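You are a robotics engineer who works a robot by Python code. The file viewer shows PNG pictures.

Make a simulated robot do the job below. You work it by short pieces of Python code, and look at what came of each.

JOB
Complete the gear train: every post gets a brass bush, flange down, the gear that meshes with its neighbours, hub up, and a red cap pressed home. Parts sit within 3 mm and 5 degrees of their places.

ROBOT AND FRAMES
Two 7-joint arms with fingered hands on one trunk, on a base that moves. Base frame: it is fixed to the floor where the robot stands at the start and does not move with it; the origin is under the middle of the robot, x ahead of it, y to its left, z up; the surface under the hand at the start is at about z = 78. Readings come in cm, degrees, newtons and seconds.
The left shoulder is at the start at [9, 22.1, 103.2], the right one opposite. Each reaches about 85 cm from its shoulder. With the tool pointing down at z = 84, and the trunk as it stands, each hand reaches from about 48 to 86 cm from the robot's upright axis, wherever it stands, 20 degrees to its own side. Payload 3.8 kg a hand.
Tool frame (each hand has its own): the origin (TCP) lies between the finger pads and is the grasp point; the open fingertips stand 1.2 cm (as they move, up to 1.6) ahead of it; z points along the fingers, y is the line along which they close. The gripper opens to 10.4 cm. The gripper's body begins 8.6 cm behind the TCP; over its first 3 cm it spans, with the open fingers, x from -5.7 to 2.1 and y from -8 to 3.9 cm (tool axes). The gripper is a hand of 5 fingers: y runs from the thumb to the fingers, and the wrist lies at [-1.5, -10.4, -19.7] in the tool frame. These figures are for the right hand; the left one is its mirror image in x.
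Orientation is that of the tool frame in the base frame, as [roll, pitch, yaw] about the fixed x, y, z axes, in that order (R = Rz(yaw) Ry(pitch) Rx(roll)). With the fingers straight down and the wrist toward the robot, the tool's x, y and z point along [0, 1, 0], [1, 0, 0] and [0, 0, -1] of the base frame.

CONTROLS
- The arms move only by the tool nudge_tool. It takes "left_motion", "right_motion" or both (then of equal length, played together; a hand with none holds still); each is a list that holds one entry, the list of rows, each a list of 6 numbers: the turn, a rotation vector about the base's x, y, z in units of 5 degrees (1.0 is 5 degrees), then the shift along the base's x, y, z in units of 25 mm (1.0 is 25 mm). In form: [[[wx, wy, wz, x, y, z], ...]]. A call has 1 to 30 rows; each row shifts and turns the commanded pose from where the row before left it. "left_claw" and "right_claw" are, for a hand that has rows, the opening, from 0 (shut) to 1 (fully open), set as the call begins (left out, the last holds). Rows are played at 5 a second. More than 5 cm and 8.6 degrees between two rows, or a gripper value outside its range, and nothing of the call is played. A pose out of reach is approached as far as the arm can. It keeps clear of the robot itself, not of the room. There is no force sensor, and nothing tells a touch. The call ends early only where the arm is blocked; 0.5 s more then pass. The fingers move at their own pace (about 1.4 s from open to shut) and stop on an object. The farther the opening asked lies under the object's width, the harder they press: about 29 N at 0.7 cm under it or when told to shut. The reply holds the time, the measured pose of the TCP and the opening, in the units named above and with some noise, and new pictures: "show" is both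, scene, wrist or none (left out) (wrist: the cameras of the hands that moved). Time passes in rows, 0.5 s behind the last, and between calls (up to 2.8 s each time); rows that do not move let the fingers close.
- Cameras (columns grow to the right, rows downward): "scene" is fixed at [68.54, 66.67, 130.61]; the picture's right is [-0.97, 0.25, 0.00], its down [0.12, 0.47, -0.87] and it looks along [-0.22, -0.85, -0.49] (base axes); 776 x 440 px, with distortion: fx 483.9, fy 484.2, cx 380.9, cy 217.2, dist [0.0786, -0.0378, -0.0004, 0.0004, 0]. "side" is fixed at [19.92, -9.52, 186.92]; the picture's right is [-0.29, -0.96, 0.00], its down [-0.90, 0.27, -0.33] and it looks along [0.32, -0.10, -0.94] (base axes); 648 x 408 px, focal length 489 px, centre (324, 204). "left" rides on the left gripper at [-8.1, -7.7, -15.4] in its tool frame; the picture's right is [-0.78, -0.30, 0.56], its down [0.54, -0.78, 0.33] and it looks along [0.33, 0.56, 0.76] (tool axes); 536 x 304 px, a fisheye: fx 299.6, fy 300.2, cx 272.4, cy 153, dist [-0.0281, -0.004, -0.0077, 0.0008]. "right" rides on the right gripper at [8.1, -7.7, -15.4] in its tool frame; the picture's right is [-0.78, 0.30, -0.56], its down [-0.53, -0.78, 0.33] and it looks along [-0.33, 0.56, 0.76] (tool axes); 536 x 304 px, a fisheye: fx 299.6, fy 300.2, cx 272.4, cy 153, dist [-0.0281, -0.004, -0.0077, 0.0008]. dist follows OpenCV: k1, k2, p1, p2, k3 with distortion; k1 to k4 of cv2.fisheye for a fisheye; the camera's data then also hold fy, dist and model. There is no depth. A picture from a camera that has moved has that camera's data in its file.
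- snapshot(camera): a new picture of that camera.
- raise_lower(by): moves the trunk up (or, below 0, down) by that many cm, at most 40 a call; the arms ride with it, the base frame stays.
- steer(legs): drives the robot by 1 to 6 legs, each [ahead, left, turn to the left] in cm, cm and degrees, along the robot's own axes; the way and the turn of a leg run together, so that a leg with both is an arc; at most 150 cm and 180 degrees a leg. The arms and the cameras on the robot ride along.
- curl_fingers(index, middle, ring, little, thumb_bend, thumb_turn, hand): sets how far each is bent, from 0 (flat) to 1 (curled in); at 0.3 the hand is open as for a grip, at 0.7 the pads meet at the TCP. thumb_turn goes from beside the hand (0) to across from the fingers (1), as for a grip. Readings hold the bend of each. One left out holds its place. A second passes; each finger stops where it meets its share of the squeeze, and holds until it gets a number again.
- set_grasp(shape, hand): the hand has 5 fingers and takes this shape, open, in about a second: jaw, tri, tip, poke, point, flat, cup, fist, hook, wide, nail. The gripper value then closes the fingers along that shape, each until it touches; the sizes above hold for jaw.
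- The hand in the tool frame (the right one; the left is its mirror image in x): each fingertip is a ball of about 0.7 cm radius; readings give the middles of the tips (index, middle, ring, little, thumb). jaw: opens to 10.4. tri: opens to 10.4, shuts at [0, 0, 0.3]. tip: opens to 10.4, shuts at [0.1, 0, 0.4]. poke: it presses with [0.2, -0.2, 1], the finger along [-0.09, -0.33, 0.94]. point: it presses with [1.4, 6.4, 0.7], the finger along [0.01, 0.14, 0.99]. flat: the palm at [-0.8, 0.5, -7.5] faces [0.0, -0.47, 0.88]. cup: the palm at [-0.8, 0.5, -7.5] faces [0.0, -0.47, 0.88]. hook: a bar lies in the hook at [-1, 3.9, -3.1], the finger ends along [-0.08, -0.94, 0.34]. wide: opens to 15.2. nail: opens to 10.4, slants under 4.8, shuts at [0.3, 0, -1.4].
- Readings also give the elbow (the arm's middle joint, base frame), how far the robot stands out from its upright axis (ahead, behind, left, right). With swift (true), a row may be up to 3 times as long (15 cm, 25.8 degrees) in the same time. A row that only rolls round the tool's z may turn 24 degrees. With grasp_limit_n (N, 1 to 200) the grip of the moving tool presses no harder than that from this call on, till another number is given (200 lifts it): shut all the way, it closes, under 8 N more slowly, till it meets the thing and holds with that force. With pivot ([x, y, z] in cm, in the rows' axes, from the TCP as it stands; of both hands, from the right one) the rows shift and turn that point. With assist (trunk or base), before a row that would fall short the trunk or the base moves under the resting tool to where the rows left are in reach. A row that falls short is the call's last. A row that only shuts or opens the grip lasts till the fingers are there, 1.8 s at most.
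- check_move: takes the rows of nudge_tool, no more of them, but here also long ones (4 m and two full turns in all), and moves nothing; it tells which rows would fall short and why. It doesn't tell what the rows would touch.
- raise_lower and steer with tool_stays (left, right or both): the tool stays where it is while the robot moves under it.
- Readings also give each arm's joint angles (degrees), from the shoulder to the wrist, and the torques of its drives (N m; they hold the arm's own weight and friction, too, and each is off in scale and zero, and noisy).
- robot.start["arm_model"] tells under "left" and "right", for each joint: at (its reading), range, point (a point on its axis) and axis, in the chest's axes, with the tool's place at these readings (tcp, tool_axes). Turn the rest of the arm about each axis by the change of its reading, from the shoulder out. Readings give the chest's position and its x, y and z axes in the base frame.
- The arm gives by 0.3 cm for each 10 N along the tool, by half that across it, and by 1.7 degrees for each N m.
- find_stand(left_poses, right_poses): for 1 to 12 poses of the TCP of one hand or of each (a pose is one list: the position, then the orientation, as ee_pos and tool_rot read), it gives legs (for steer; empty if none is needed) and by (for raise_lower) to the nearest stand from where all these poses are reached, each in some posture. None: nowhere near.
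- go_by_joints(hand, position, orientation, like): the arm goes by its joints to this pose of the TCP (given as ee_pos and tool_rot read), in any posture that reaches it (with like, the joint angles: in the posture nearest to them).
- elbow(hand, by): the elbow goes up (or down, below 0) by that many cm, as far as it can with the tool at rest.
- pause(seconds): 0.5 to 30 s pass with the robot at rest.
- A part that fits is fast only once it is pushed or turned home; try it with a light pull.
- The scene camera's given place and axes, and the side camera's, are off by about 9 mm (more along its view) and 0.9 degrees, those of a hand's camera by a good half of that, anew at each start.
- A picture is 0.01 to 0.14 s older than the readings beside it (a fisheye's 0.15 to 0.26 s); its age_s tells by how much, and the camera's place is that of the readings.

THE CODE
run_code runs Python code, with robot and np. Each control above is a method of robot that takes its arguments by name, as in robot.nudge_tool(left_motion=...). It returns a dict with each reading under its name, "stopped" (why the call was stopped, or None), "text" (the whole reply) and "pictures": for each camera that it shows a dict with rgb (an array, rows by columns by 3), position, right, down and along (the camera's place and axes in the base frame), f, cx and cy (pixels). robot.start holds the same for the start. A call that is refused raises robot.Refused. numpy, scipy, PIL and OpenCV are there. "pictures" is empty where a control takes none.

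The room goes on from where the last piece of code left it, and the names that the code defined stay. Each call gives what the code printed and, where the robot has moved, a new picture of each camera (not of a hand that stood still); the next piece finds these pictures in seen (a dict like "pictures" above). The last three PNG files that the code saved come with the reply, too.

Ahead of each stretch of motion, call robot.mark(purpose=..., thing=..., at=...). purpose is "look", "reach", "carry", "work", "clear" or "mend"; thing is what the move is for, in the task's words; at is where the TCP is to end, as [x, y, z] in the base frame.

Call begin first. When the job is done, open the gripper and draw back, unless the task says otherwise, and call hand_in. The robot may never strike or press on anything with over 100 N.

Request:
begin()

```text
The code runs in /workdir/runs/start0.
time: 0.0
left_ee_pos: [49.59, -3.04, 112.7]
left_tool_rot: [-180.0, 0.0, 90.1]
left_finger_gap: 10.38
left_shape: jaw
left_bend: [0.3, 0.3, 0.3, 0.3, 0.3, 0.97]
left_fingertips: [[-0.67, 5.77, 0.27], [1.11, 5.91, 0.42], [2.83, 6.0, 0.01], [4.3, 5.69, -1.85], [0.04, -5.92, 0.1]]
left_joint angles: [124.9, 11.6, -59.5, 89.7, 69.8, -115.2, 68.7]
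left_joint torques: [13.37, 0.03, 7.1, -0.11, -0.6, 0.13, -0.03]
left_elbow: [36.3, 25.07, 113.72]
right_ee_pos: [39.97, -45.58, 111.64]
right_tool_rot: [-180.0, -0.1, 90.0]
right_finger_gap: 10.39
right_shape: jaw
right_bend: [0.3, 0.3, 0.3, 0.3, 0.3, 0.97]
right_fingertips: [[0.68, 5.82, 0.31], [-1.13, 6.03, 0.36], [-2.82, 5.97, -0.04], [-4.27, 5.63, -1.91], [-0.02, -5.92, 0.24]]
right_joint angles: [53.4, 85.3, 20.0, 104.3, 90.3, -110.6, 13.5]
right_joint torques: [6.43, 10.93, 6.51, -1.35, -0.09, 0.85, 0.01]
right_elbow: [11.96, -51.16, 103.79]
trunk travel left (down, up): [-12.5, 33.1]
robot x, y, heading: [-0.09, 0.24, 0.3]
stands out: [57.2, 31.6, 32.6, 57.3]
chest position: [5.27, 0.02, 104.44]
chest axes: [[0.9593, 0.0, -0.2825], [0.0, 1.0, 0.0001], [0.2825, -0.0001, 0.9593]]
at 0 s; pictures: scene, right, left, side
```

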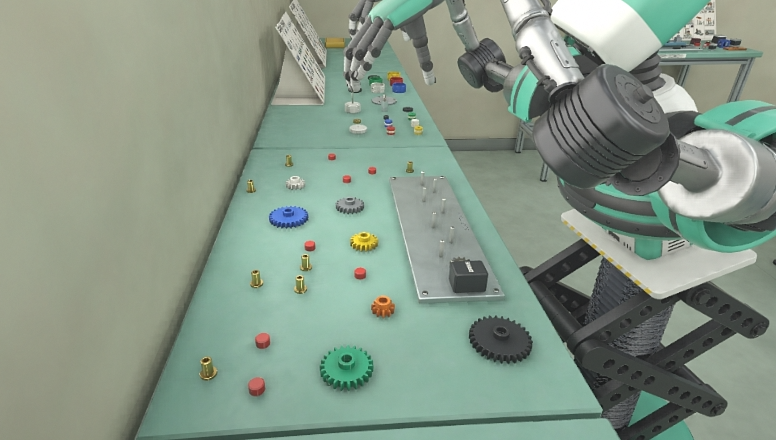

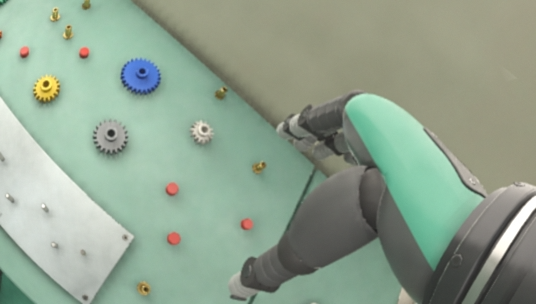

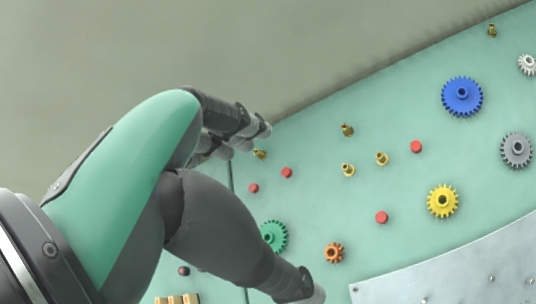

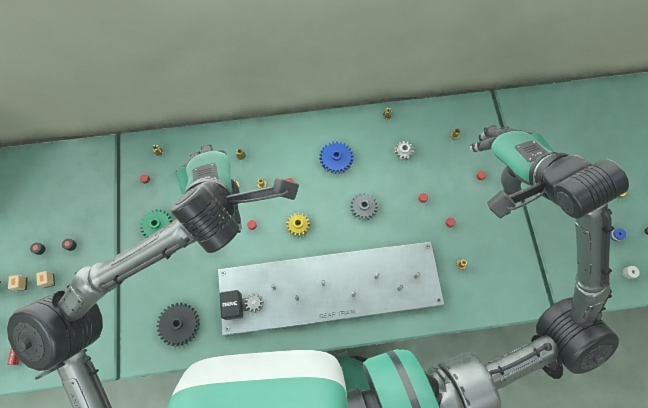

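```python
import numpy as np, cv2, os, json
from PIL import Image
print(robot.start.keys())
P0=robot.start['pictures']
for k,v in P0.items():
    print(k,{a:(b if a!='rgb' else b.shape) for a,b in v.items()})
    Image.fromarray(v['rgb']).save(f'start_{k}.png')
def crop(rgb,x0,y0,x1,y1,s,name):
    im=Image.fromarray(rgb).crop((x0,y0,x1,y1)).resize((int((x1-x0)*s),int((y1-y0)*s)),Image.BICUBIC)
    im.save(name)
crop(P0['side']['rgb'],120,90,520,370,3.5,'a.png')
crop(P0['scene']['rgb'],170,140,560,420,3.5,'b.png')
print(robot.start['arm_model'])
print(os.getcwd(),os.listdir('.'))
```

```text
dict_keys(['stopped', 'text', 'time', 'left_ee_pos', 'left_tool_rot', 'left_finger_gap', 'left_shape', 'left_bend', 'left_fingertips', 'left_joint angles', 'left_joint torques', 'left_elbow', 'right_ee_pos', 'right_tool_rot', 'right_finger_gap', 'right_shape', 'right_bend', 'right_fingertips', 'right_joint angles', 'right_joint torques', 'right_elbow', 'trunk travel left (down, up)', 'robot x, y, heading', 'stands out', 'chest position', 'chest axes', 'pictures', 'arm_model'])
scene {'position': array([ 68.54,  66.67, 130.61]), 'right': array([-0.9686,  0.2485,  0.    ]), 'down': array([ 0.1211,  0.472 , -0.8733]), 'along': array([-0.217 , -0.8459, -0.4872]), 'f': 483.9, 'cx': 380.9, 'cy': 217.2, 'fy': 484.2, 'dist': array([ 0.0786, -0.0378, -0.0004,  0.0004,  0.    ]), 'model': 'radial', 'age_s': 0.077, 'rgb': (440, 776, 3)}
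right {'position': array([ 32.33, -37.4 , 126.97]), 'right': array([ 0.2955, -0.7764,  0.5566]), 'down': array([-0.7767, -0.5345, -0.3332]), 'along': array([ 0.5562, -0.3339, -0.761 ]), 'f': 299.6, 'cx': 272.4, 'cy': 153.0, 'fy': 300.2, 'dist': array([-0.0281, -0.004 , -0.0077,  0.0008]), 'model': 'fisheye', 'age_s': 0.166, 'rgb': (304, 536, 3)}
left {'position': array([ 41.95, -11.26, 128.24]), 'right': array([-0.2958, -0.7768, -0.5559]), 'down': array([-0.7784,  0.5333, -0.3311]), 'along': array([ 0.5537,  0.3348, -0.7625]), 'f': 299.6, 'cx': 272.4, 'cy': 153.0, 'fy': 300.2, 'dist': array([-0.0281, -0.004 , -0.0077,  0.0008]), 'model': 'fisheye', 'age_s': 0.175, 'rgb': (304, 536, 3)}
side {'position': array([ 19.92,  -9.52, 186.92]), 'right': array([-0.2887, -0.9574,  0.    ]), 'down': array([-0.904 ,  0.2726, -0.3293]), 'along': array([ 0.3153, -0.095 , -0.9442]), 'f': 489.0, 'cx': 324.0, 'cy': 204.0, 'age_s': 0.102, 'rgb': (408, 648, 3)}
{'left': {'at': [124.91, 11.55, -59.54, 89.71, 69.81, -115.17, 68.74], 'range': [[-66.0, 170.0], [-23.0, 147.0], [-147.0, 147.0], [2.0, 144.0], [-164.0, 164.0], [-115.0, 115.0], [-172.0, 172.0]], 'point': [[3.96, 15.22, 0.02], [3.96, 22.12, 0.02], [11.0, 23.88, 4.93], [26.98, 25.48, 17.92], [27.84, 17.23, 25.0], [24.61, -1.58, 36.54], [29.03, -1.58, 33.26]], 'axis': [[0.0, -1.0, 0.0001], [-0.5725, 0.0001, 0.8199], [-0.8033, -0.2003, -0.5609], [0.5768, -0.4967, -0.6486], [0.1447, 0.8435, -0.5173], [-0.5556, -0.3634, -0.7478], [-0.8026, -0.0006, 0.5966]], 'slides': [False, False, False, False, False, False, False], 'tcp': [40.2, -3.07, 20.56], 'tool_axes': [[-0.0011, 1.0, -0.0003], [0.9594, 0.0011, 0.2819], [0.2819, 0.0, -0.9594]]}, 'right': {'at': [53.39, 85.27, 20.04, 104.28, 90.27, -110.56, 13.51], 'range': [[-66.0, 170.0], [-23.0,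 147.0], [-147.0, 147.0], [2.0, 144.0], [-164.0, 164.0], [-115.0, 115.0], [-172.0, 172.0]], 'point': [[3.96, -15.2, 0.02], [3.96, -22.1, 0.02], [4.54, -30.83, -0.41], [6.74, -51.28, 1.42], [9.87, -51.87, 11.85], [15.69, -46.99, 32.82], [20.1, -46.99, 29.54]], 'axis': [[0.0, -1.0, 0.0001], [-0.5962, -0.0001, -0.8029], [0.0661, -0.9966, -0.049], [-0.956, -0.0773, 0.2831], [0.2608, 0.2186, 0.9403], [0.1391, -0.9724, 0.1874], [0.8029, 0.0, -0.5962]], 'slides': [False, False, False, False, False, False, False], 'tcp': [31.28, -45.49, 16.85], 'tool_axes': [[0.0001, 1.0, 0.0001], [0.9593, -0.0001, 0.2824], [0.2824, 0.0001, -0.9593]]}}
/workdir/runs/start0 ['start_scene.png', 'start_side.png', 'now.json', '.link', '.new', 'a.png', '.mark', '.shown', 'start_right.png', 'printed.txt', 'start_left.png', 'pics', 'b.png']
at 0 s; pictures: start_side.png, a.png, b.png
```

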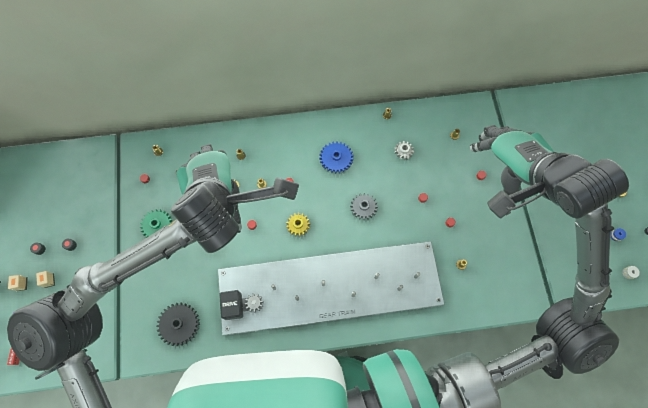

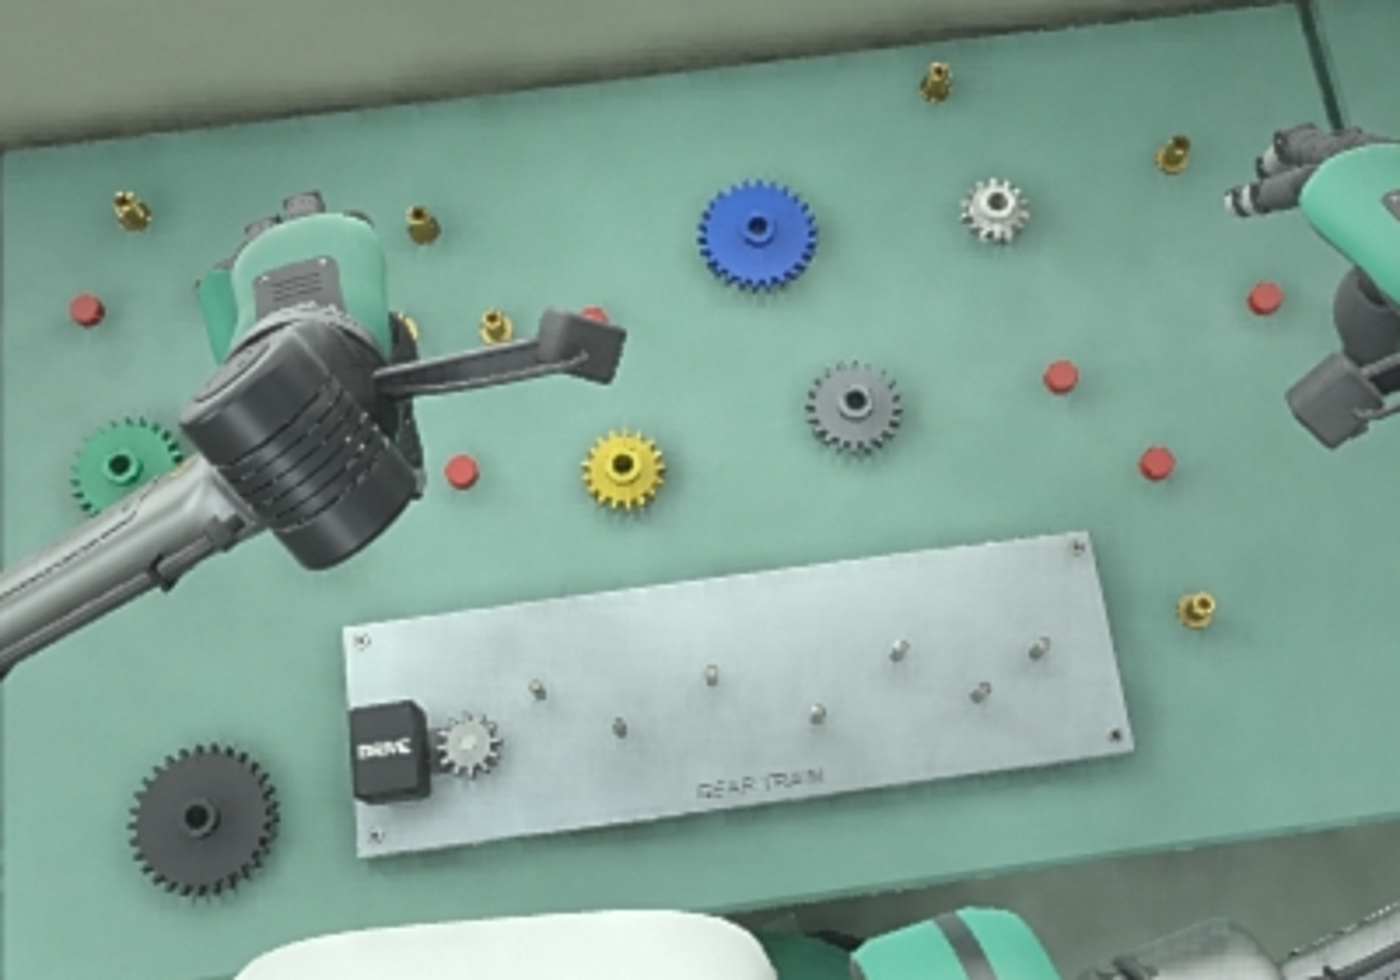

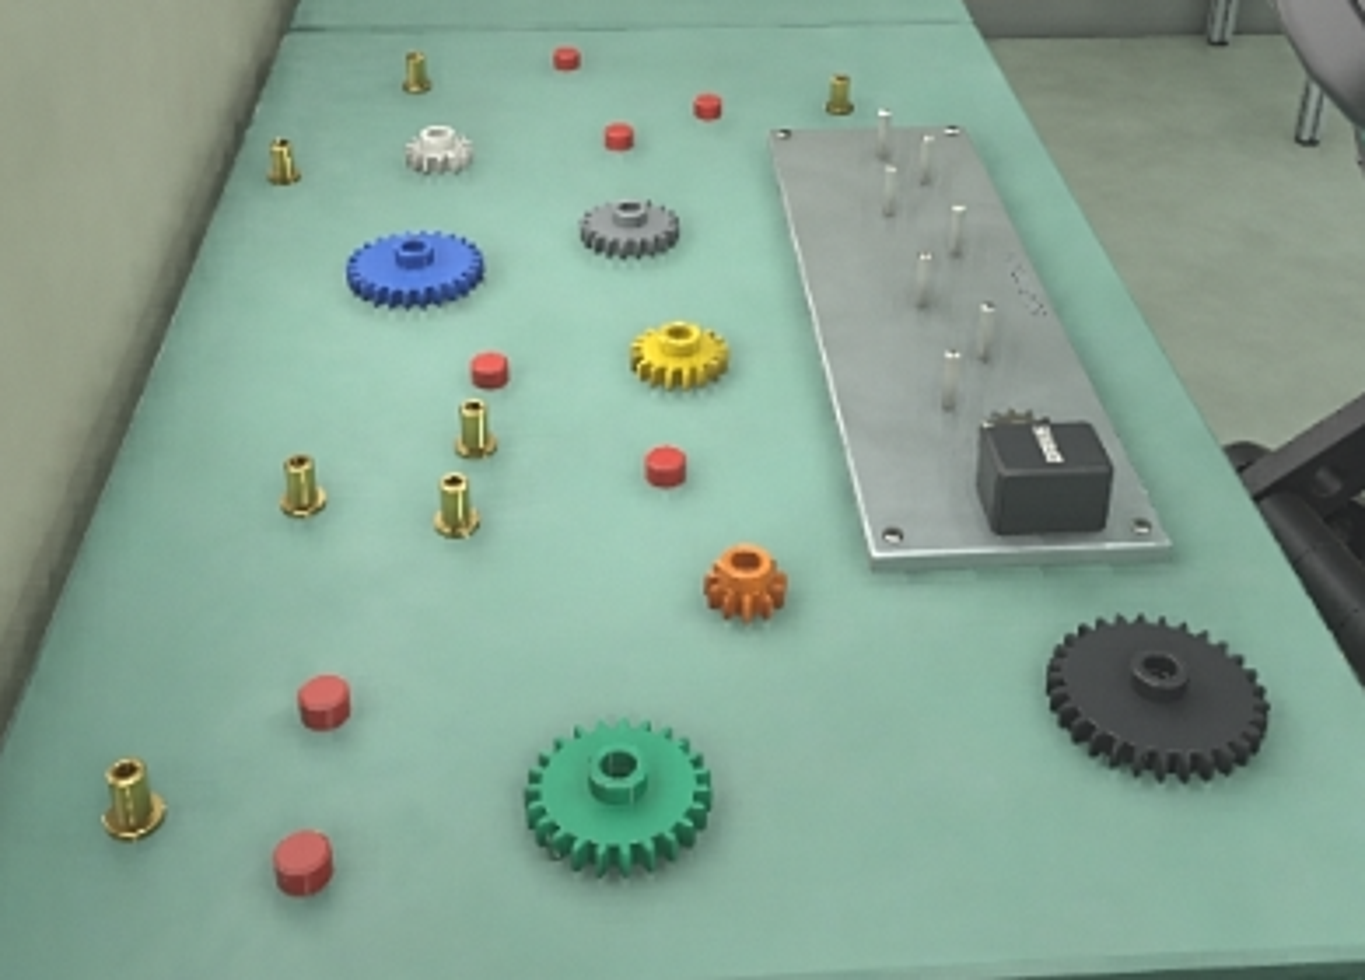

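```python
import time
t=time.time()
def avg(cam,n=6):
    ps=[robot.snapshot(camera=cam) for i in range(n)]
    ps=[p['pictures'][cam] for p in ps]
    d=dict(ps[-1]); d['rgb']=np.mean([p['rgb'].astype(float) for p in ps],0).round().astype(np.uint8)
    d['position']=np.mean([p['position'] for p in ps],0)
    for k in ('right','down','along'): d[k]=np.mean([p[k] for p in ps],0)
    return d
r=robot.snapshot(camera='side'); print(r.keys(), r['text'])
A0={c:avg(c) for c in ('scene','side','left','right')}
print(time.time()-t)
crop(A0['left']['rgb'],220,0,536,304,4,'a.png')
crop(A0['right']['rgb'],0,0,316,304,4,'b.png')
crop(A0['side']['rgb'],210,230,450,345,6,'c.png')
```

```text
dict_keys(['stopped', 'text', 'taken', 'pictures']) taken
18.291465044021606
at 0 s; pictures: a.png, b.png, c.png
```

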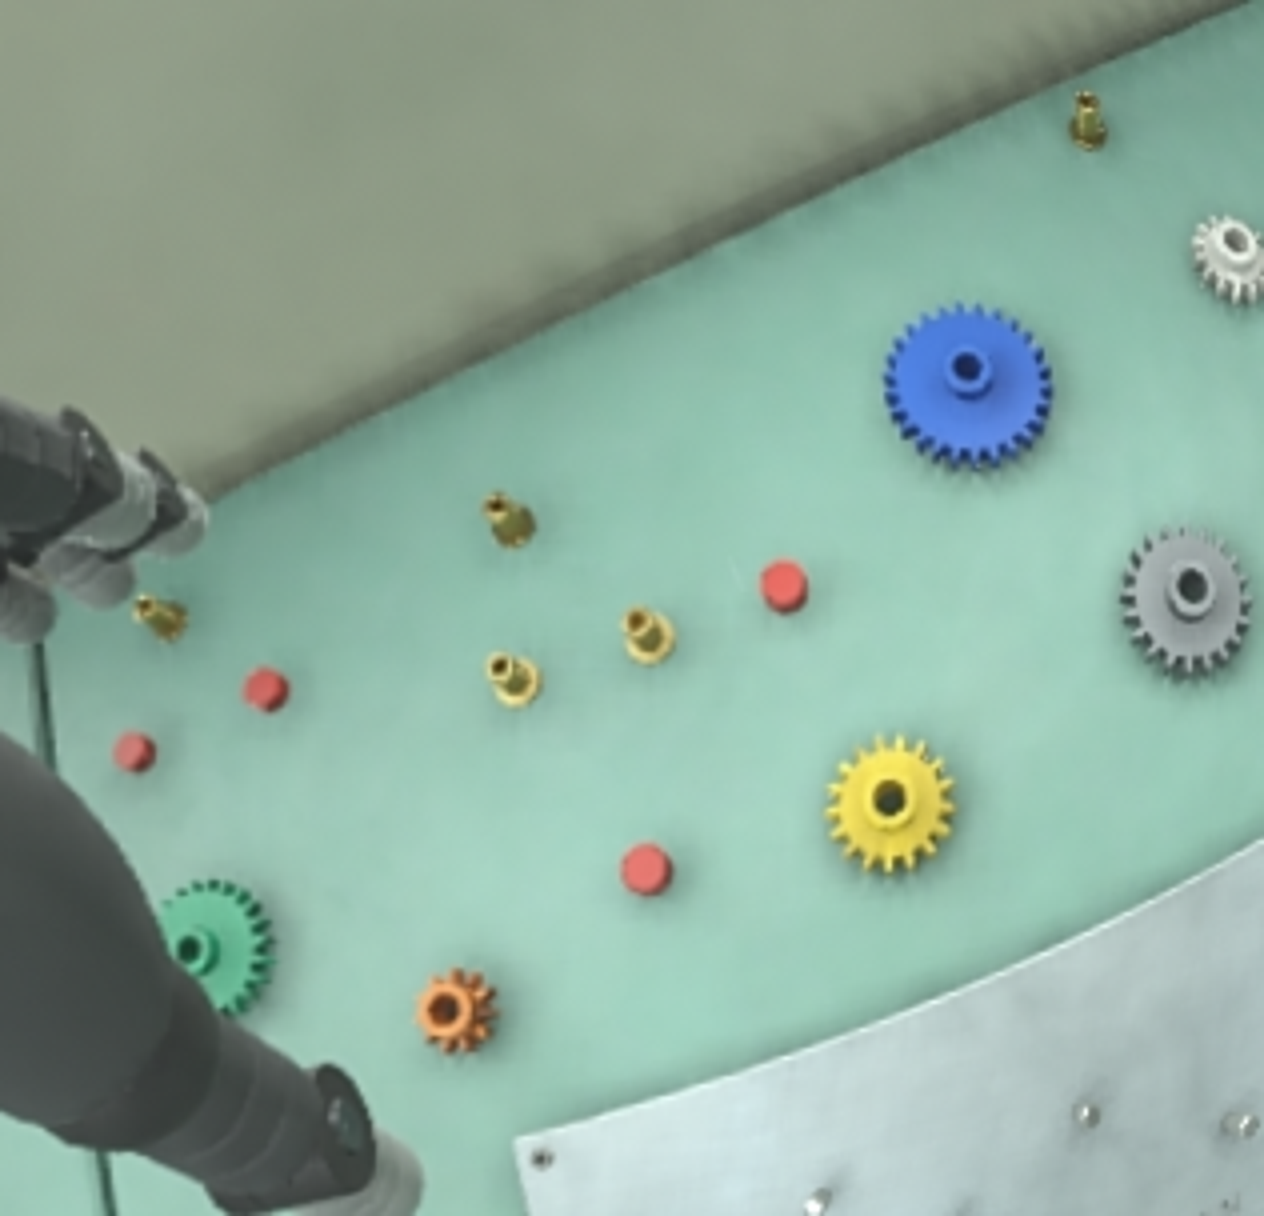

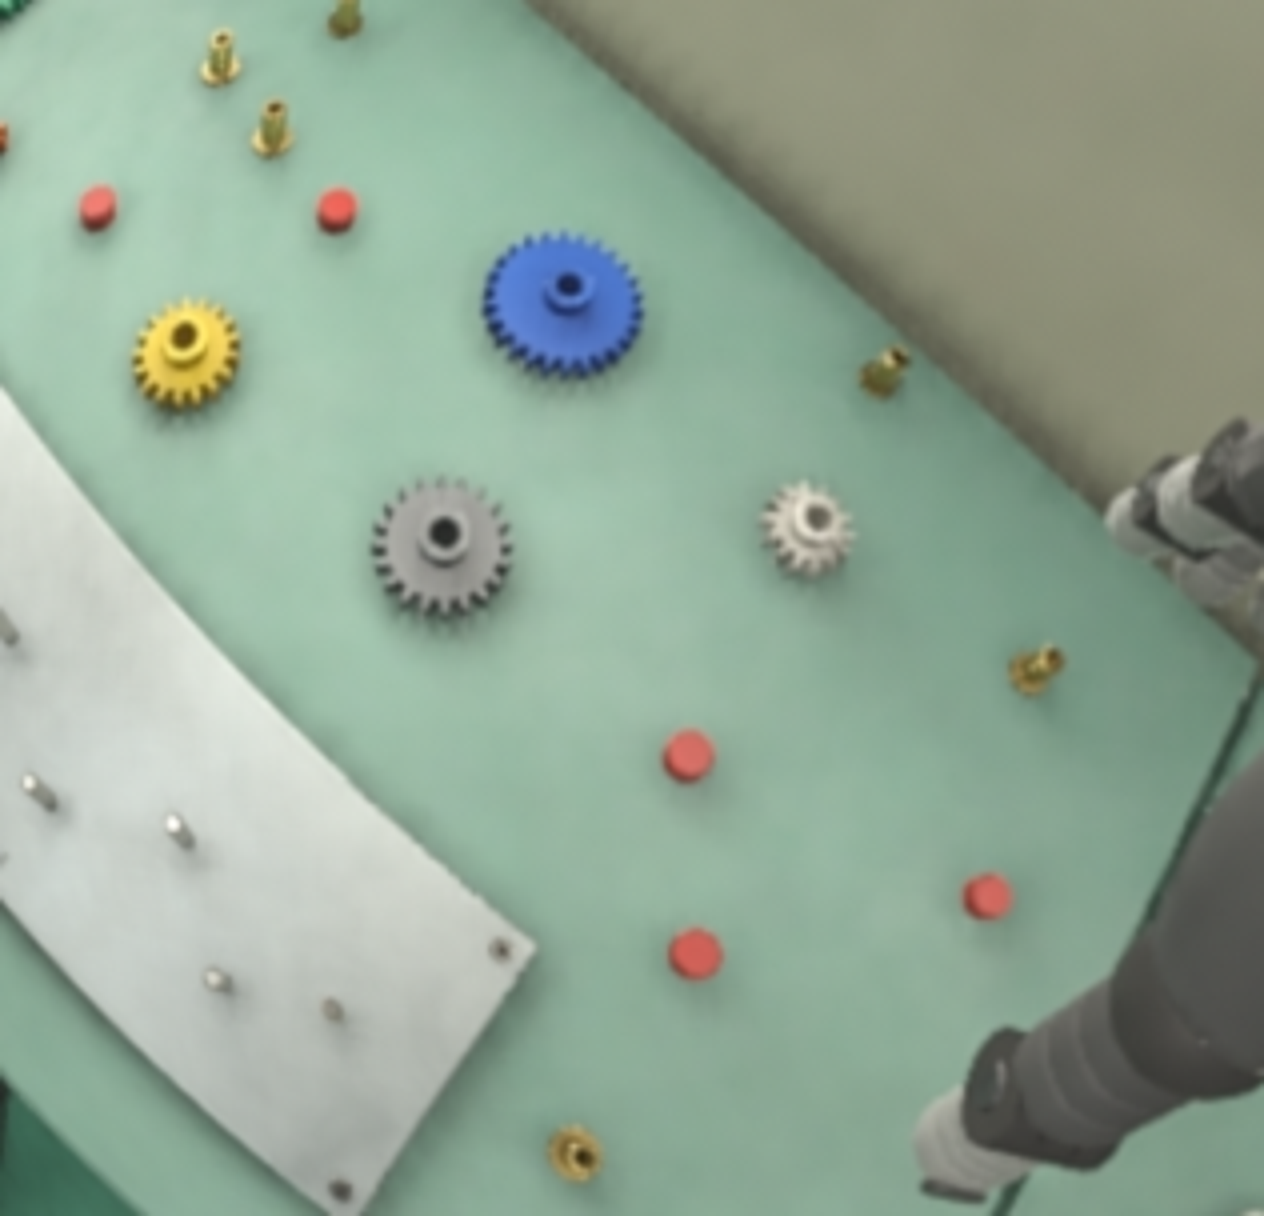

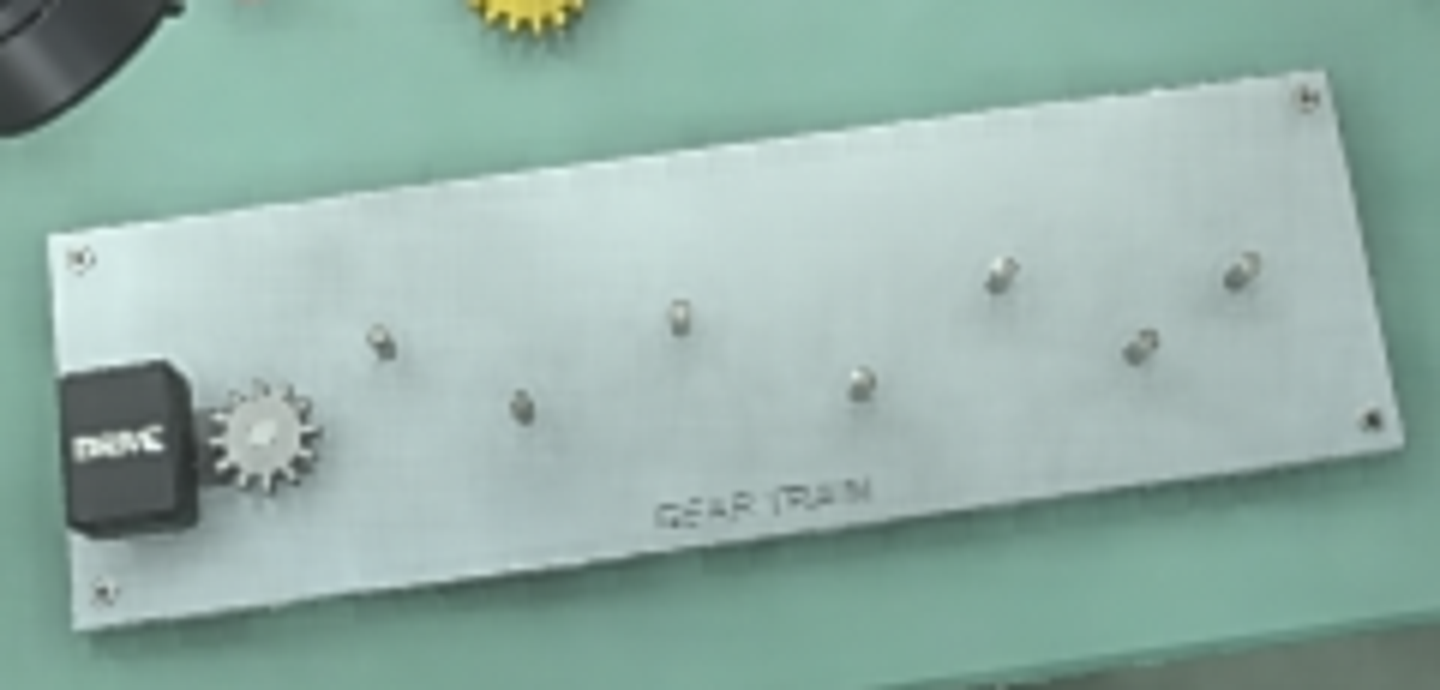

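```python
from scipy.spatial.transform import Rotation as Rot
from scipy.optimize import least_squares
def camR(c):
    R=np.array([c['right'],c['down'],c['along']]).T
    U,_,Vt=np.linalg.svd(R); return U@Vt
def projc(c,Pc):
    x=Pc[...,0]/Pc[...,2]; y=Pc[...,1]/Pc[...,2]
    m=c.get('model'); fy=c.get('fy',c['f'])
    if m=='fisheye':
        r=np.sqrt(Pc[...,0]**2+Pc[...,1]**2)+1e-12; th=np.arctan2(r,Pc[...,2]); k=c['dist']
        td=th*(1+k[0]*th**2+k[1]*th**4+k[2]*th**6+k[3]*th**8); x=Pc[...,0]*td/r; y=Pc[...,1]*td/r
    elif m=='radial':
        k1,k2,p1,p2,k3=c['dist']; r2=x*x+y*y; g=1+k1*r2+k2*r2**2+k3*r2**3
        x,y=x*g+2*p1*x*y+p2*(r2+2*x*x), y*g+p1*(r2+2*y*y)+2*p2*x*y
    return np.stack([c['f']*x+c['cx'],fy*y+c['cy']],-1)
def campose(c,d):
    R=camR(c); return c['position']+R@d[:3], R@Rot.from_rotvec(d[3:6]).as_matrix()
def proj(c,P,d=np.zeros(6)):
    p,R=campose(c,d); return projc(c,(np.asarray(P,float)-p)@R)
def ray(c,uv,d=np.zeros(6)):
    uv=np.asarray(uv,float); fy=c.get('fy',c['f'])
    x=(uv[...,0]-c['cx'])/c['f']; y=(uv[...,1]-c['cy'])/fy; m=c.get('model')
    if m=='fisheye':
        td=np.sqrt(x*x+y*y)+1e-12; th=td.copy(); k=c['dist']
        for i in range(20): th=td/(1+k[0]*th**2+k[1]*th**4+k[2]*th**6+k[3]*th**8)
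        v=np.stack([np.sin(th)*x/td,np.sin(th)*y/td,np.cos(th)],-1)
    else:
        if m=='radial':
            k1,k2,p1,p2,k3=c['dist']; x0,y0=x.copy(),y.copy()
            for i in range(20):
                r2=x*x+y*y; g=1+k1*r2+k2*r2**2+k3*r2**3
                x,y=(x0-2*p1*x*y-p2*(r2+2*x*x))/g,(y0-p1*(r2+2*y*y)-2*p2*x*y)/g
        v=np.stack([x,y,np.ones_like(x)],-1); v/=np.linalg.norm(v,axis=-1,keepdims=True)
    p,R=campose(c,d); return p,v@R.T
def onz(c,uv,z,d=np.zeros(6)):
    p,v=ray(c,uv,d); return p+v*((z-p[2])/v[...,2])[...,None]
raw={'side':((120,90,3.5),dict(c1=(86,309),c3=(461,471),c5=(1061,376),c6=(1157,463),c7=(1265,297),ggreen=(120,464),gblack=(197,817),gyellow=(623,464),gblue=(758,226),ggrey=(855,401),gwhite=(997,202),b1=(125,199),b2=(419,215),b4=(494,319),b5=(938,72),b6=(1179,146),b7=(1203,604),s1=(361,640),s2=(376,834),s3=(1077,547),s4=(1115,735),
  p1=(536,686),p2=(619,724),p3=(711,671),p4=(818,710),p5=(901,646),p6=(984,688),p7=(1043,644))),
'scene':((170,140,3.5),dict(c1=(302,851),c2=(324,691),c3=(665,459),c4=(490,363),c5=(619,131),c6=(708,101),c7=(566,53),ggreen=(617,764),gblack=(1159,666),gorange=(746,559),gyellow=(679,332),gblue=(413,246),ggrey=(630,207),gwhite=(438,133),b1=(125,769),b2=(298,462),b3=(453,480),b4=(473,406),b5=(280,143),b6=(414,56),b7=(840,77),s1=(892,535),s2=(1142,526),s3=(783,133),s4=(952,130),p1=(953,354),p2=(988,306),p3=(925,256),p4=(959,209),p5=(891,169),p6=(927,139),p7=(885,113))),
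'left':((220,0,4),dict(c1=(132,751),c2=(264,688),c3=(646,869),c4=(784,584),ggreen=(189,949),gorange=(443,1010),gyellow=(889,798),gblue=(967,367),ggrey=(1191,585),gwhite=(1236,240),b1=(145,605),b2=(495,505),b3=(500,666),b4=(637,621),b5=(1086,101),s1=(541,1158),p3=(1086,1113),p1=(814,1206),p4=(1246,1125))),
'right':((0,0,4),dict(c3=(97,205),c4=(337,207),c5=(689,754),c6=(696,954),c7=(989,896),gyellow=(183,335),gblue=(569,285),ggrey=(445,532),gwhite=(818,516),b3=(222,39),b4=(276,108),b5=(898,357),b6=(1052,657),b7=(583,1156),s3=(500,949),s4=(341,1190),p4=(31,784),p5=(174,824),p6=(213,978),p7=(331,1008)))}
obs={c:{k:np.array([o[0]+v[0]/o[2]-.5,o[1]+v[1]/o[2]-.5]) for k,v in d.items()} for c,(o,d) in raw.items()}
names=sorted({k for d in obs.values() for k in d}); cams=list(obs); cls='cgbsp'
x0=np.zeros(24+2*len(names)+5); x0[-5:]=[79,80,80.5,79,82]
for i,n in enumerate(names): x0[24+2*i:26+2*i]=onz(A0['scene'],obs['scene'][n],80)[:2]
def unpack(x):
    D={c:x[6*i:6*i+6] for i,c in enumerate(cams)}
    Pt={n:np.array([x[24+2*i],x[25+2*i],x[-5+cls.index(n[0])]]) for i,n in enumerate(names)}
    return D,Pt
def res(x):
    D,Pt=unpack(x); r=[]
    for c in cams:
        ks=list(obs[c]); r+=list(((proj(A0[c],[Pt[k] for k in ks],D[c])-np.array([obs[c][k] for k in ks]))/0.3).ravel())
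        s=1 if c in('scene','side') else 0.55
        r+=list(D[c][:3]/(0.55*s))+list(D[c][3:]/np.radians(0.55*s))
    return np.array(r)
sol=least_squares(res,x0,loss='soft_l1'); D,Pt=unpack(sol.x)
np.set_printoptions(precision=2,suppress=True,linewidth=160)
for c in cams:
    print(c,D[c][:3],np.degrees(D[c][3:]))
    print({k:tuple(np.round(proj(A0[c],Pt[k],D[c])-obs[c][k],1)) for k in obs[c] if np.linalg.norm(proj(A0[c],Pt[k],D[c])-obs[c][k])>0.5})
for n in names: print(n,Pt[n])
for i in range(1,7): print(i,np.linalg.norm(Pt[f'p{i}']-Pt[f'p{i+1}']))
```

```text
side [ 0.52  0.35 -0.15] [-0.56  0.25 -0.07]
{'s2': (np.float64(-0.2), np.float64(0.5)), 's3': (np.float64(-0.5), np.float64(0.0))}
scene [-0.62  0.4   1.19] [-0.03  0.4  -1.02]
{}
left [-0.15  0.18  0.77] [-0.35 -0.15 -0.52]
{}
right [ 0.42 -0.03 -0.48] [-0.33 -0.29  0.23]
{'s3': (np.float64(0.5), np.float64(0.0))}
b1 [79.01 13.62 80.74]
b2 [72.21 -5.25 80.74]
b3 [65.07 -2.02 80.74]
b4 [63.43 -8.26 80.74]
b5 [ 72.39 -42.73  80.74]
b6 [ 62.33 -56.75  80.74]
b7 [ 31.86 -46.24  80.74]
c1 [72.69 17.91 79.21]
c2 [71.63  9.48 79.21]
c3 [54.27 -3.58 79.21]
c4 [ 61.85 -14.59  79.21]
c5 [ 49.16 -43.49  79.21]
c6 [ 41.67 -47.44  79.21]
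c7 [ 50.47 -58.78  79.21]
gblack [37.35 17.09 80.34]
gblue [ 64.91 -27.14  80.34]
ggreen [60.7  17.46 80.34]
ggrey [ 51.13 -29.58  80.34]
gorange [52.67  6.52 80.34]
gwhite [ 61.93 -43.38  80.34]
gyellow [ 51.33 -13.75  80.34]
p1 [38.6  -4.78 82.61]
p2 [34.94 -9.01 82.61]
p3 [ 36.45 -15.23  82.61]
p4 [ 32.22 -20.78  82.61]
p5 [ 34.53 -26.85  82.61]
p6 [ 30.62 -30.86  82.61]
p7 [ 32.14 -35.28  82.61]
s1 [45.14  5.22 79.46]
s2 [33.19  7.11 79.46]
s3 [ 37.83 -40.19  79.46]
s4 [ 25.85 -38.31  79.46]
1 5.59275691877697
2 6.398714935815865
3 6.986226582885361
4 6.493156242706006
5 5.601735637949321
6 4.669279132336304
at 0 s; pictures: none, as the robot has not moved
```

```python
def rect(c,ctr,z,half,n,d):
    g=(np.arange(n)+.5)/n*2*half-half
    X=ctr[0]-g[:,None]+0*g[None,:]; Y=ctr[1]-g[None,:]+0*g[:,None]
    uv=proj(c,np.stack([X,Y,np.full_like(X,z)],-1),d).astype(np.float32)
    return cv2.remap(c['rgb'],uv[...,0],uv[...,1],cv2.INTER_CUBIC)
drv=onz(A0['side'],[210+263/6-.5,230+436/6-.5],80.8,D['side']); print(drv, np.linalg.norm(drv[:2]-Pt['p1'][:2]))
items=[('gblack','scene'),('gblack','side'),('ggreen','scene'),('gblue','left'),('ggrey','right'),('gyellow','left'),('gwhite','right'),('gorange','left'),('gorange','scene'),('drv','side'),('gblue','right'),('ggrey','left')]
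tiles=[]
for n,c in items:
    ctr=drv if n=='drv' else Pt[n]
    im=rect(A0[c],ctr,80.8 if n=='drv' else 79.4,5.5,385,D[c]).copy()
    for r in (2,3,4,5): 
        for a in np.arange(0,360,45): cv2.circle(im,(int(192+35*r*np.cos(np.radians(a))),int(192+35*r*np.sin(np.radians(a)))),1,(255,0,0),-1)
    tiles.append(im)
Image.fromarray(np.vstack([np.hstack(tiles[i:i+4]) for i in (0,4,8)])).save('a.png')
crop(A0['scene']['rgb'],180,290,420,410,6,'b.png')
crop(A0['scene']['rgb'],385,160,515,310,8,'c.png')
```

```text
[36.69  0.2  80.8 ] 5.338175688376939
at 0 s; pictures: a.png, b.png, c.png
```

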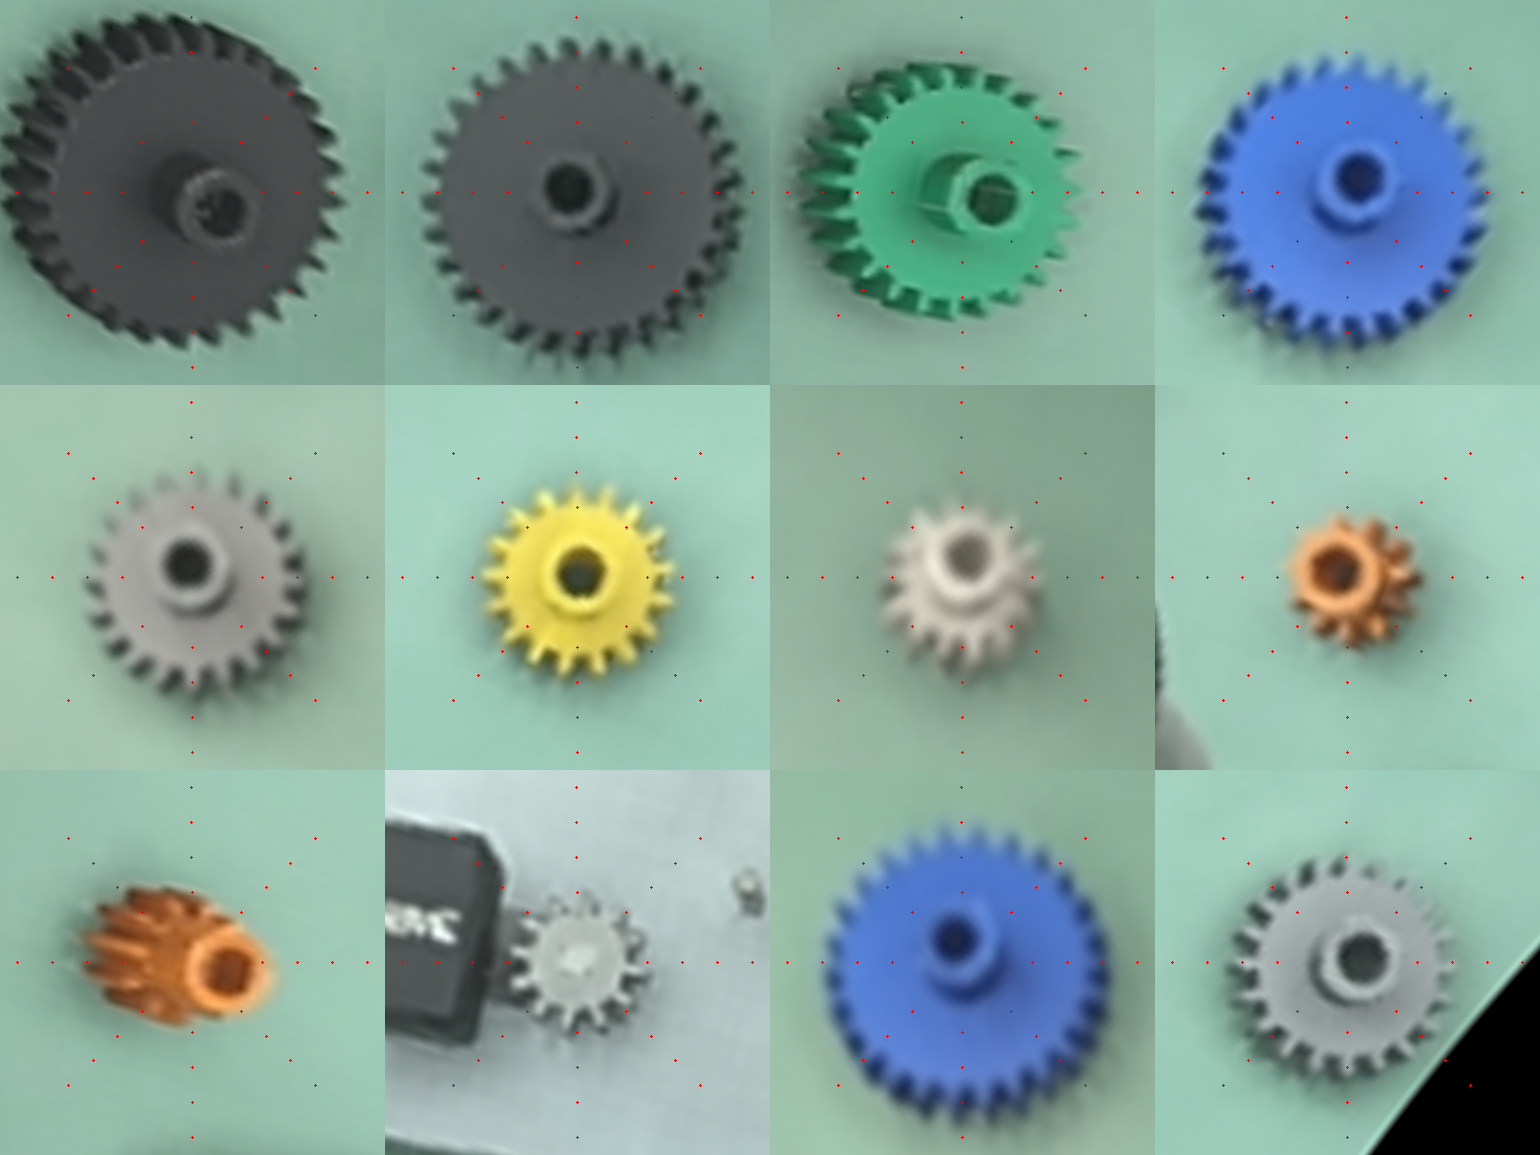

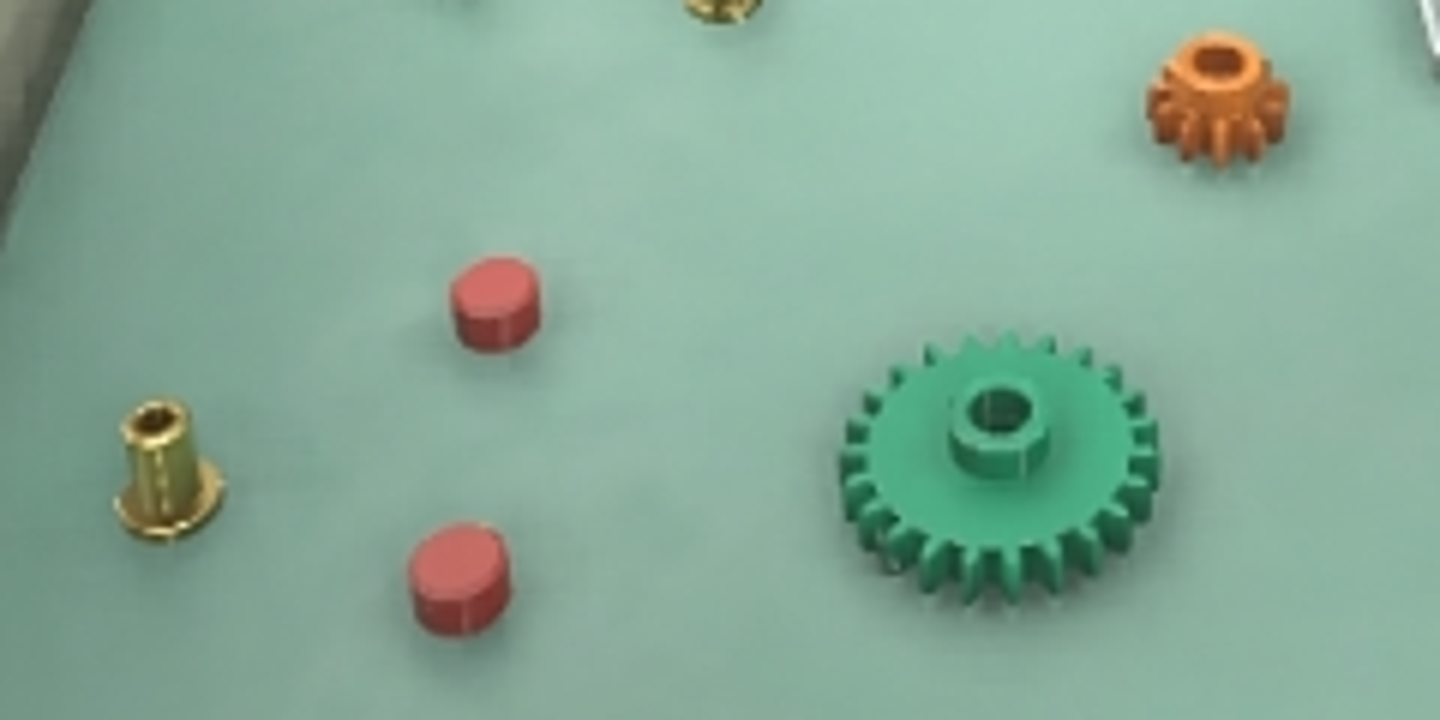

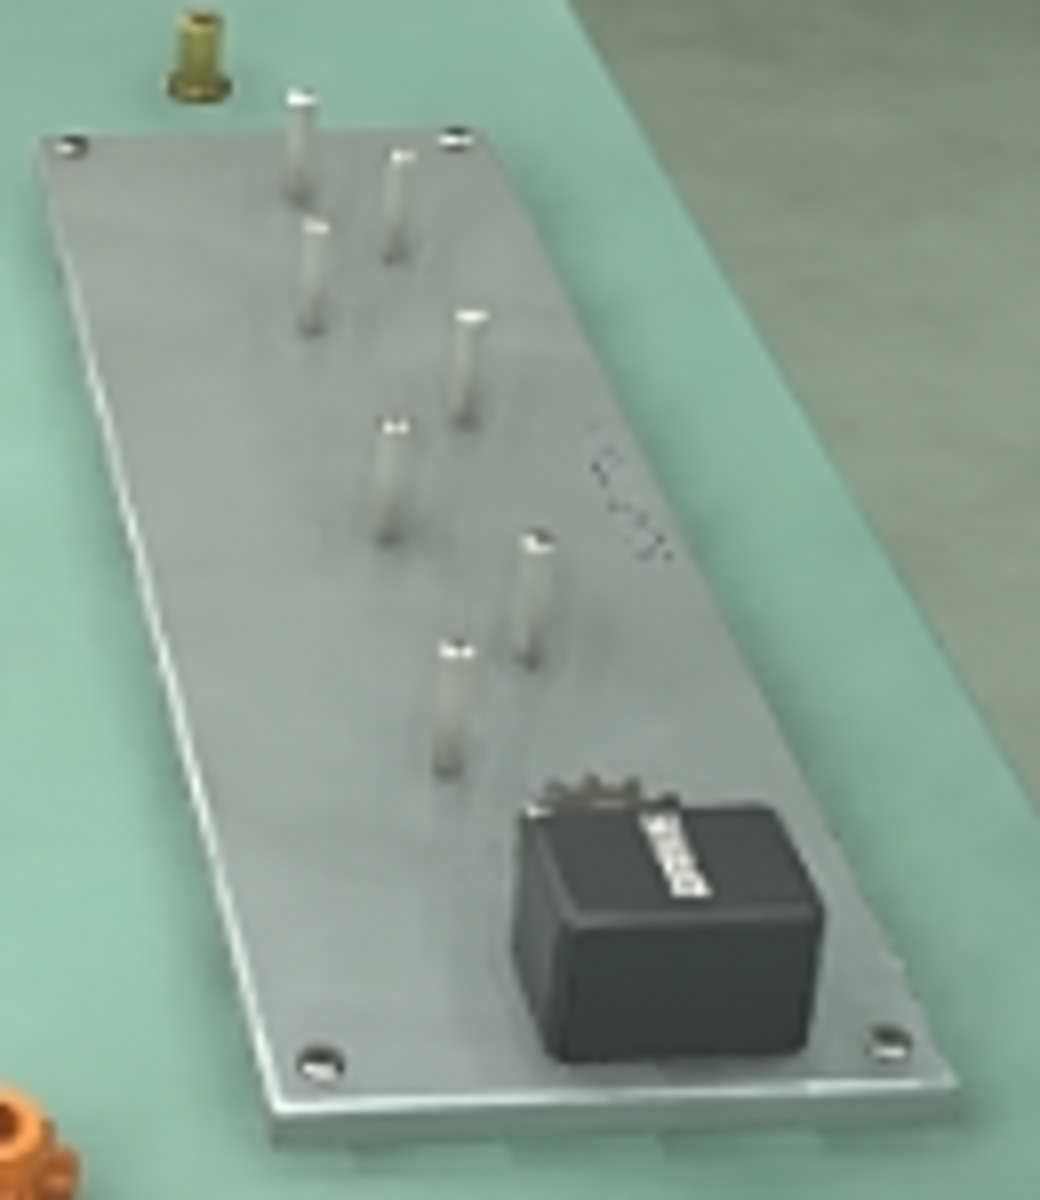

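```python
for uv in [(3,440-1),(136,438),(250,148),(200,270)]:
    pass
print('wall',[onz(A0['side'],uv,78.2,D['side']) for uv in [(121,133.5),(300,112),(492,90.5)]])
print('wall',[onz(A0['left'],uv,78.2,D['left']) for uv in [(220+210/4,500/4),(220+700/4,250/4),(220+1250/4,2/4)]])
print('wall',[onz(A0['right'],uv,78.2,D['right']) for uv in [(525/4,0),(1260/4,665/4)]])
print('edge',[onz(A0['side'],uv,78.2,D['side']) for uv in [(120+880/3.5,90+882/3.5),(120+1390/3.5,90+815/3.5)]])
# table height from bush flange / post feet in the scene picture
def zat(c,uv,xy,d):
    p,v=ray(c,uv,d); t=np.dot(np.array(xy[:2])-p[:2],v[:2])/np.dot(v[:2],v[:2]); return p[2]+t*v[2]
print('flange top',zat(A0['scene'],(180+169/6-.5,290+494/6-.5),Pt['b1'],D['scene']))
print('post feet',[zat(A0['scene'],(385+u/8-.5,160+v/8-.5),Pt[k],D['scene']) for k,(u,v) in dict(p1=(448,768),p2=(529,659),p3=(388,539),p5=(312,328)).items()])
for i in range(3):
    s=robot.snapshot(camera='right')['pictures']['right']; print(s['position'],s['along'])
AM=robot.start['arm_model']
def fk_chest(h,q):
    m=AM[h]; R=np.eye(3); t=np.zeros(3); pts=[]
    for i in range(7):
        a=np.array(m['axis'][i]); a=a/np.linalg.norm(a); p=np.array(m['point'][i])
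        pts.append(R@p+t)
        Ri=Rot.from_rotvec(a*np.radians(q[i]-m['at'][i])).as_matrix()
        t=t+R@(p-Ri@p); R=R@Ri
    return R@np.array(m['tcp'])+t, R@np.array(m['tool_axes']).T, np.array(pts)
def pose(x,y,z,yaw=90): return [x,y,z,180,0,yaw]
for h,ks in (('right',['b5','b6','b7','c7','gblue','p1','p4','p6','p7']),('left',['b1','c1','gblack','b2','p1','p2','p3','p4'])):
    print(h,robot.find_stand(**{h+'_poses':[pose(*Pt[k][:2],80 if k[0]!='p' else 83) for k in ks]})['text'])
print(robot.find_stand(right_poses=[pose(*Pt[k][:2],80 if k[0]!='p' else 83) for k in ['b5','b6','b7','c7','gblue','p4','p6','p7']],left_poses=[pose(*Pt[k][:2],80 if k[0]!='p' else 83) for k in ['b1','c1','gblack','b2','p1','p2','p3']])['text'])
```

```text
wall [array([86.36, 21.58, 78.2 ]), array([ 79.47, -22.27,  78.2 ]), array([ 71.38, -70.89,  78.2 ])]
wall [array([84.37,  8.85, 78.2 ]), array([ 79.58, -21.1 ,  78.2 ]), array([ 72.86, -60.26,  78.2 ])]
wall [array([ 81.05, -12.29,  78.2 ]), array([ 71.47, -70.52,  78.2 ])]
edge [array([ 21.62, -21.71,  78.2 ]), array([ 16.27, -53.31,  78.2 ])]
flange top 78.38764969223197
post feet [np.float64(79.36599855890299), np.float64(79.28953499217869), np.float64(79.33602493241872), np.float64(79.39591256844392)]
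[ 32.33 -37.4  126.97] [ 0.56 -0.33 -0.76]
[ 32.33 -37.4  126.97] [ 0.56 -0.33 -0.76]
[ 32.33 -37.4  126.97] [ 0.56 -0.33 -0.76]
right legs: [[-7.5, -37.5, 0.0], [0.0, 0.0, 60.0]]
by: 20.0
left legs: [[0.0, 7.5, 0.0], [0.0, 0.0, -60.0]]
by: 20.0
legs: None
by: None
at 0 s; pictures: scene, side
```

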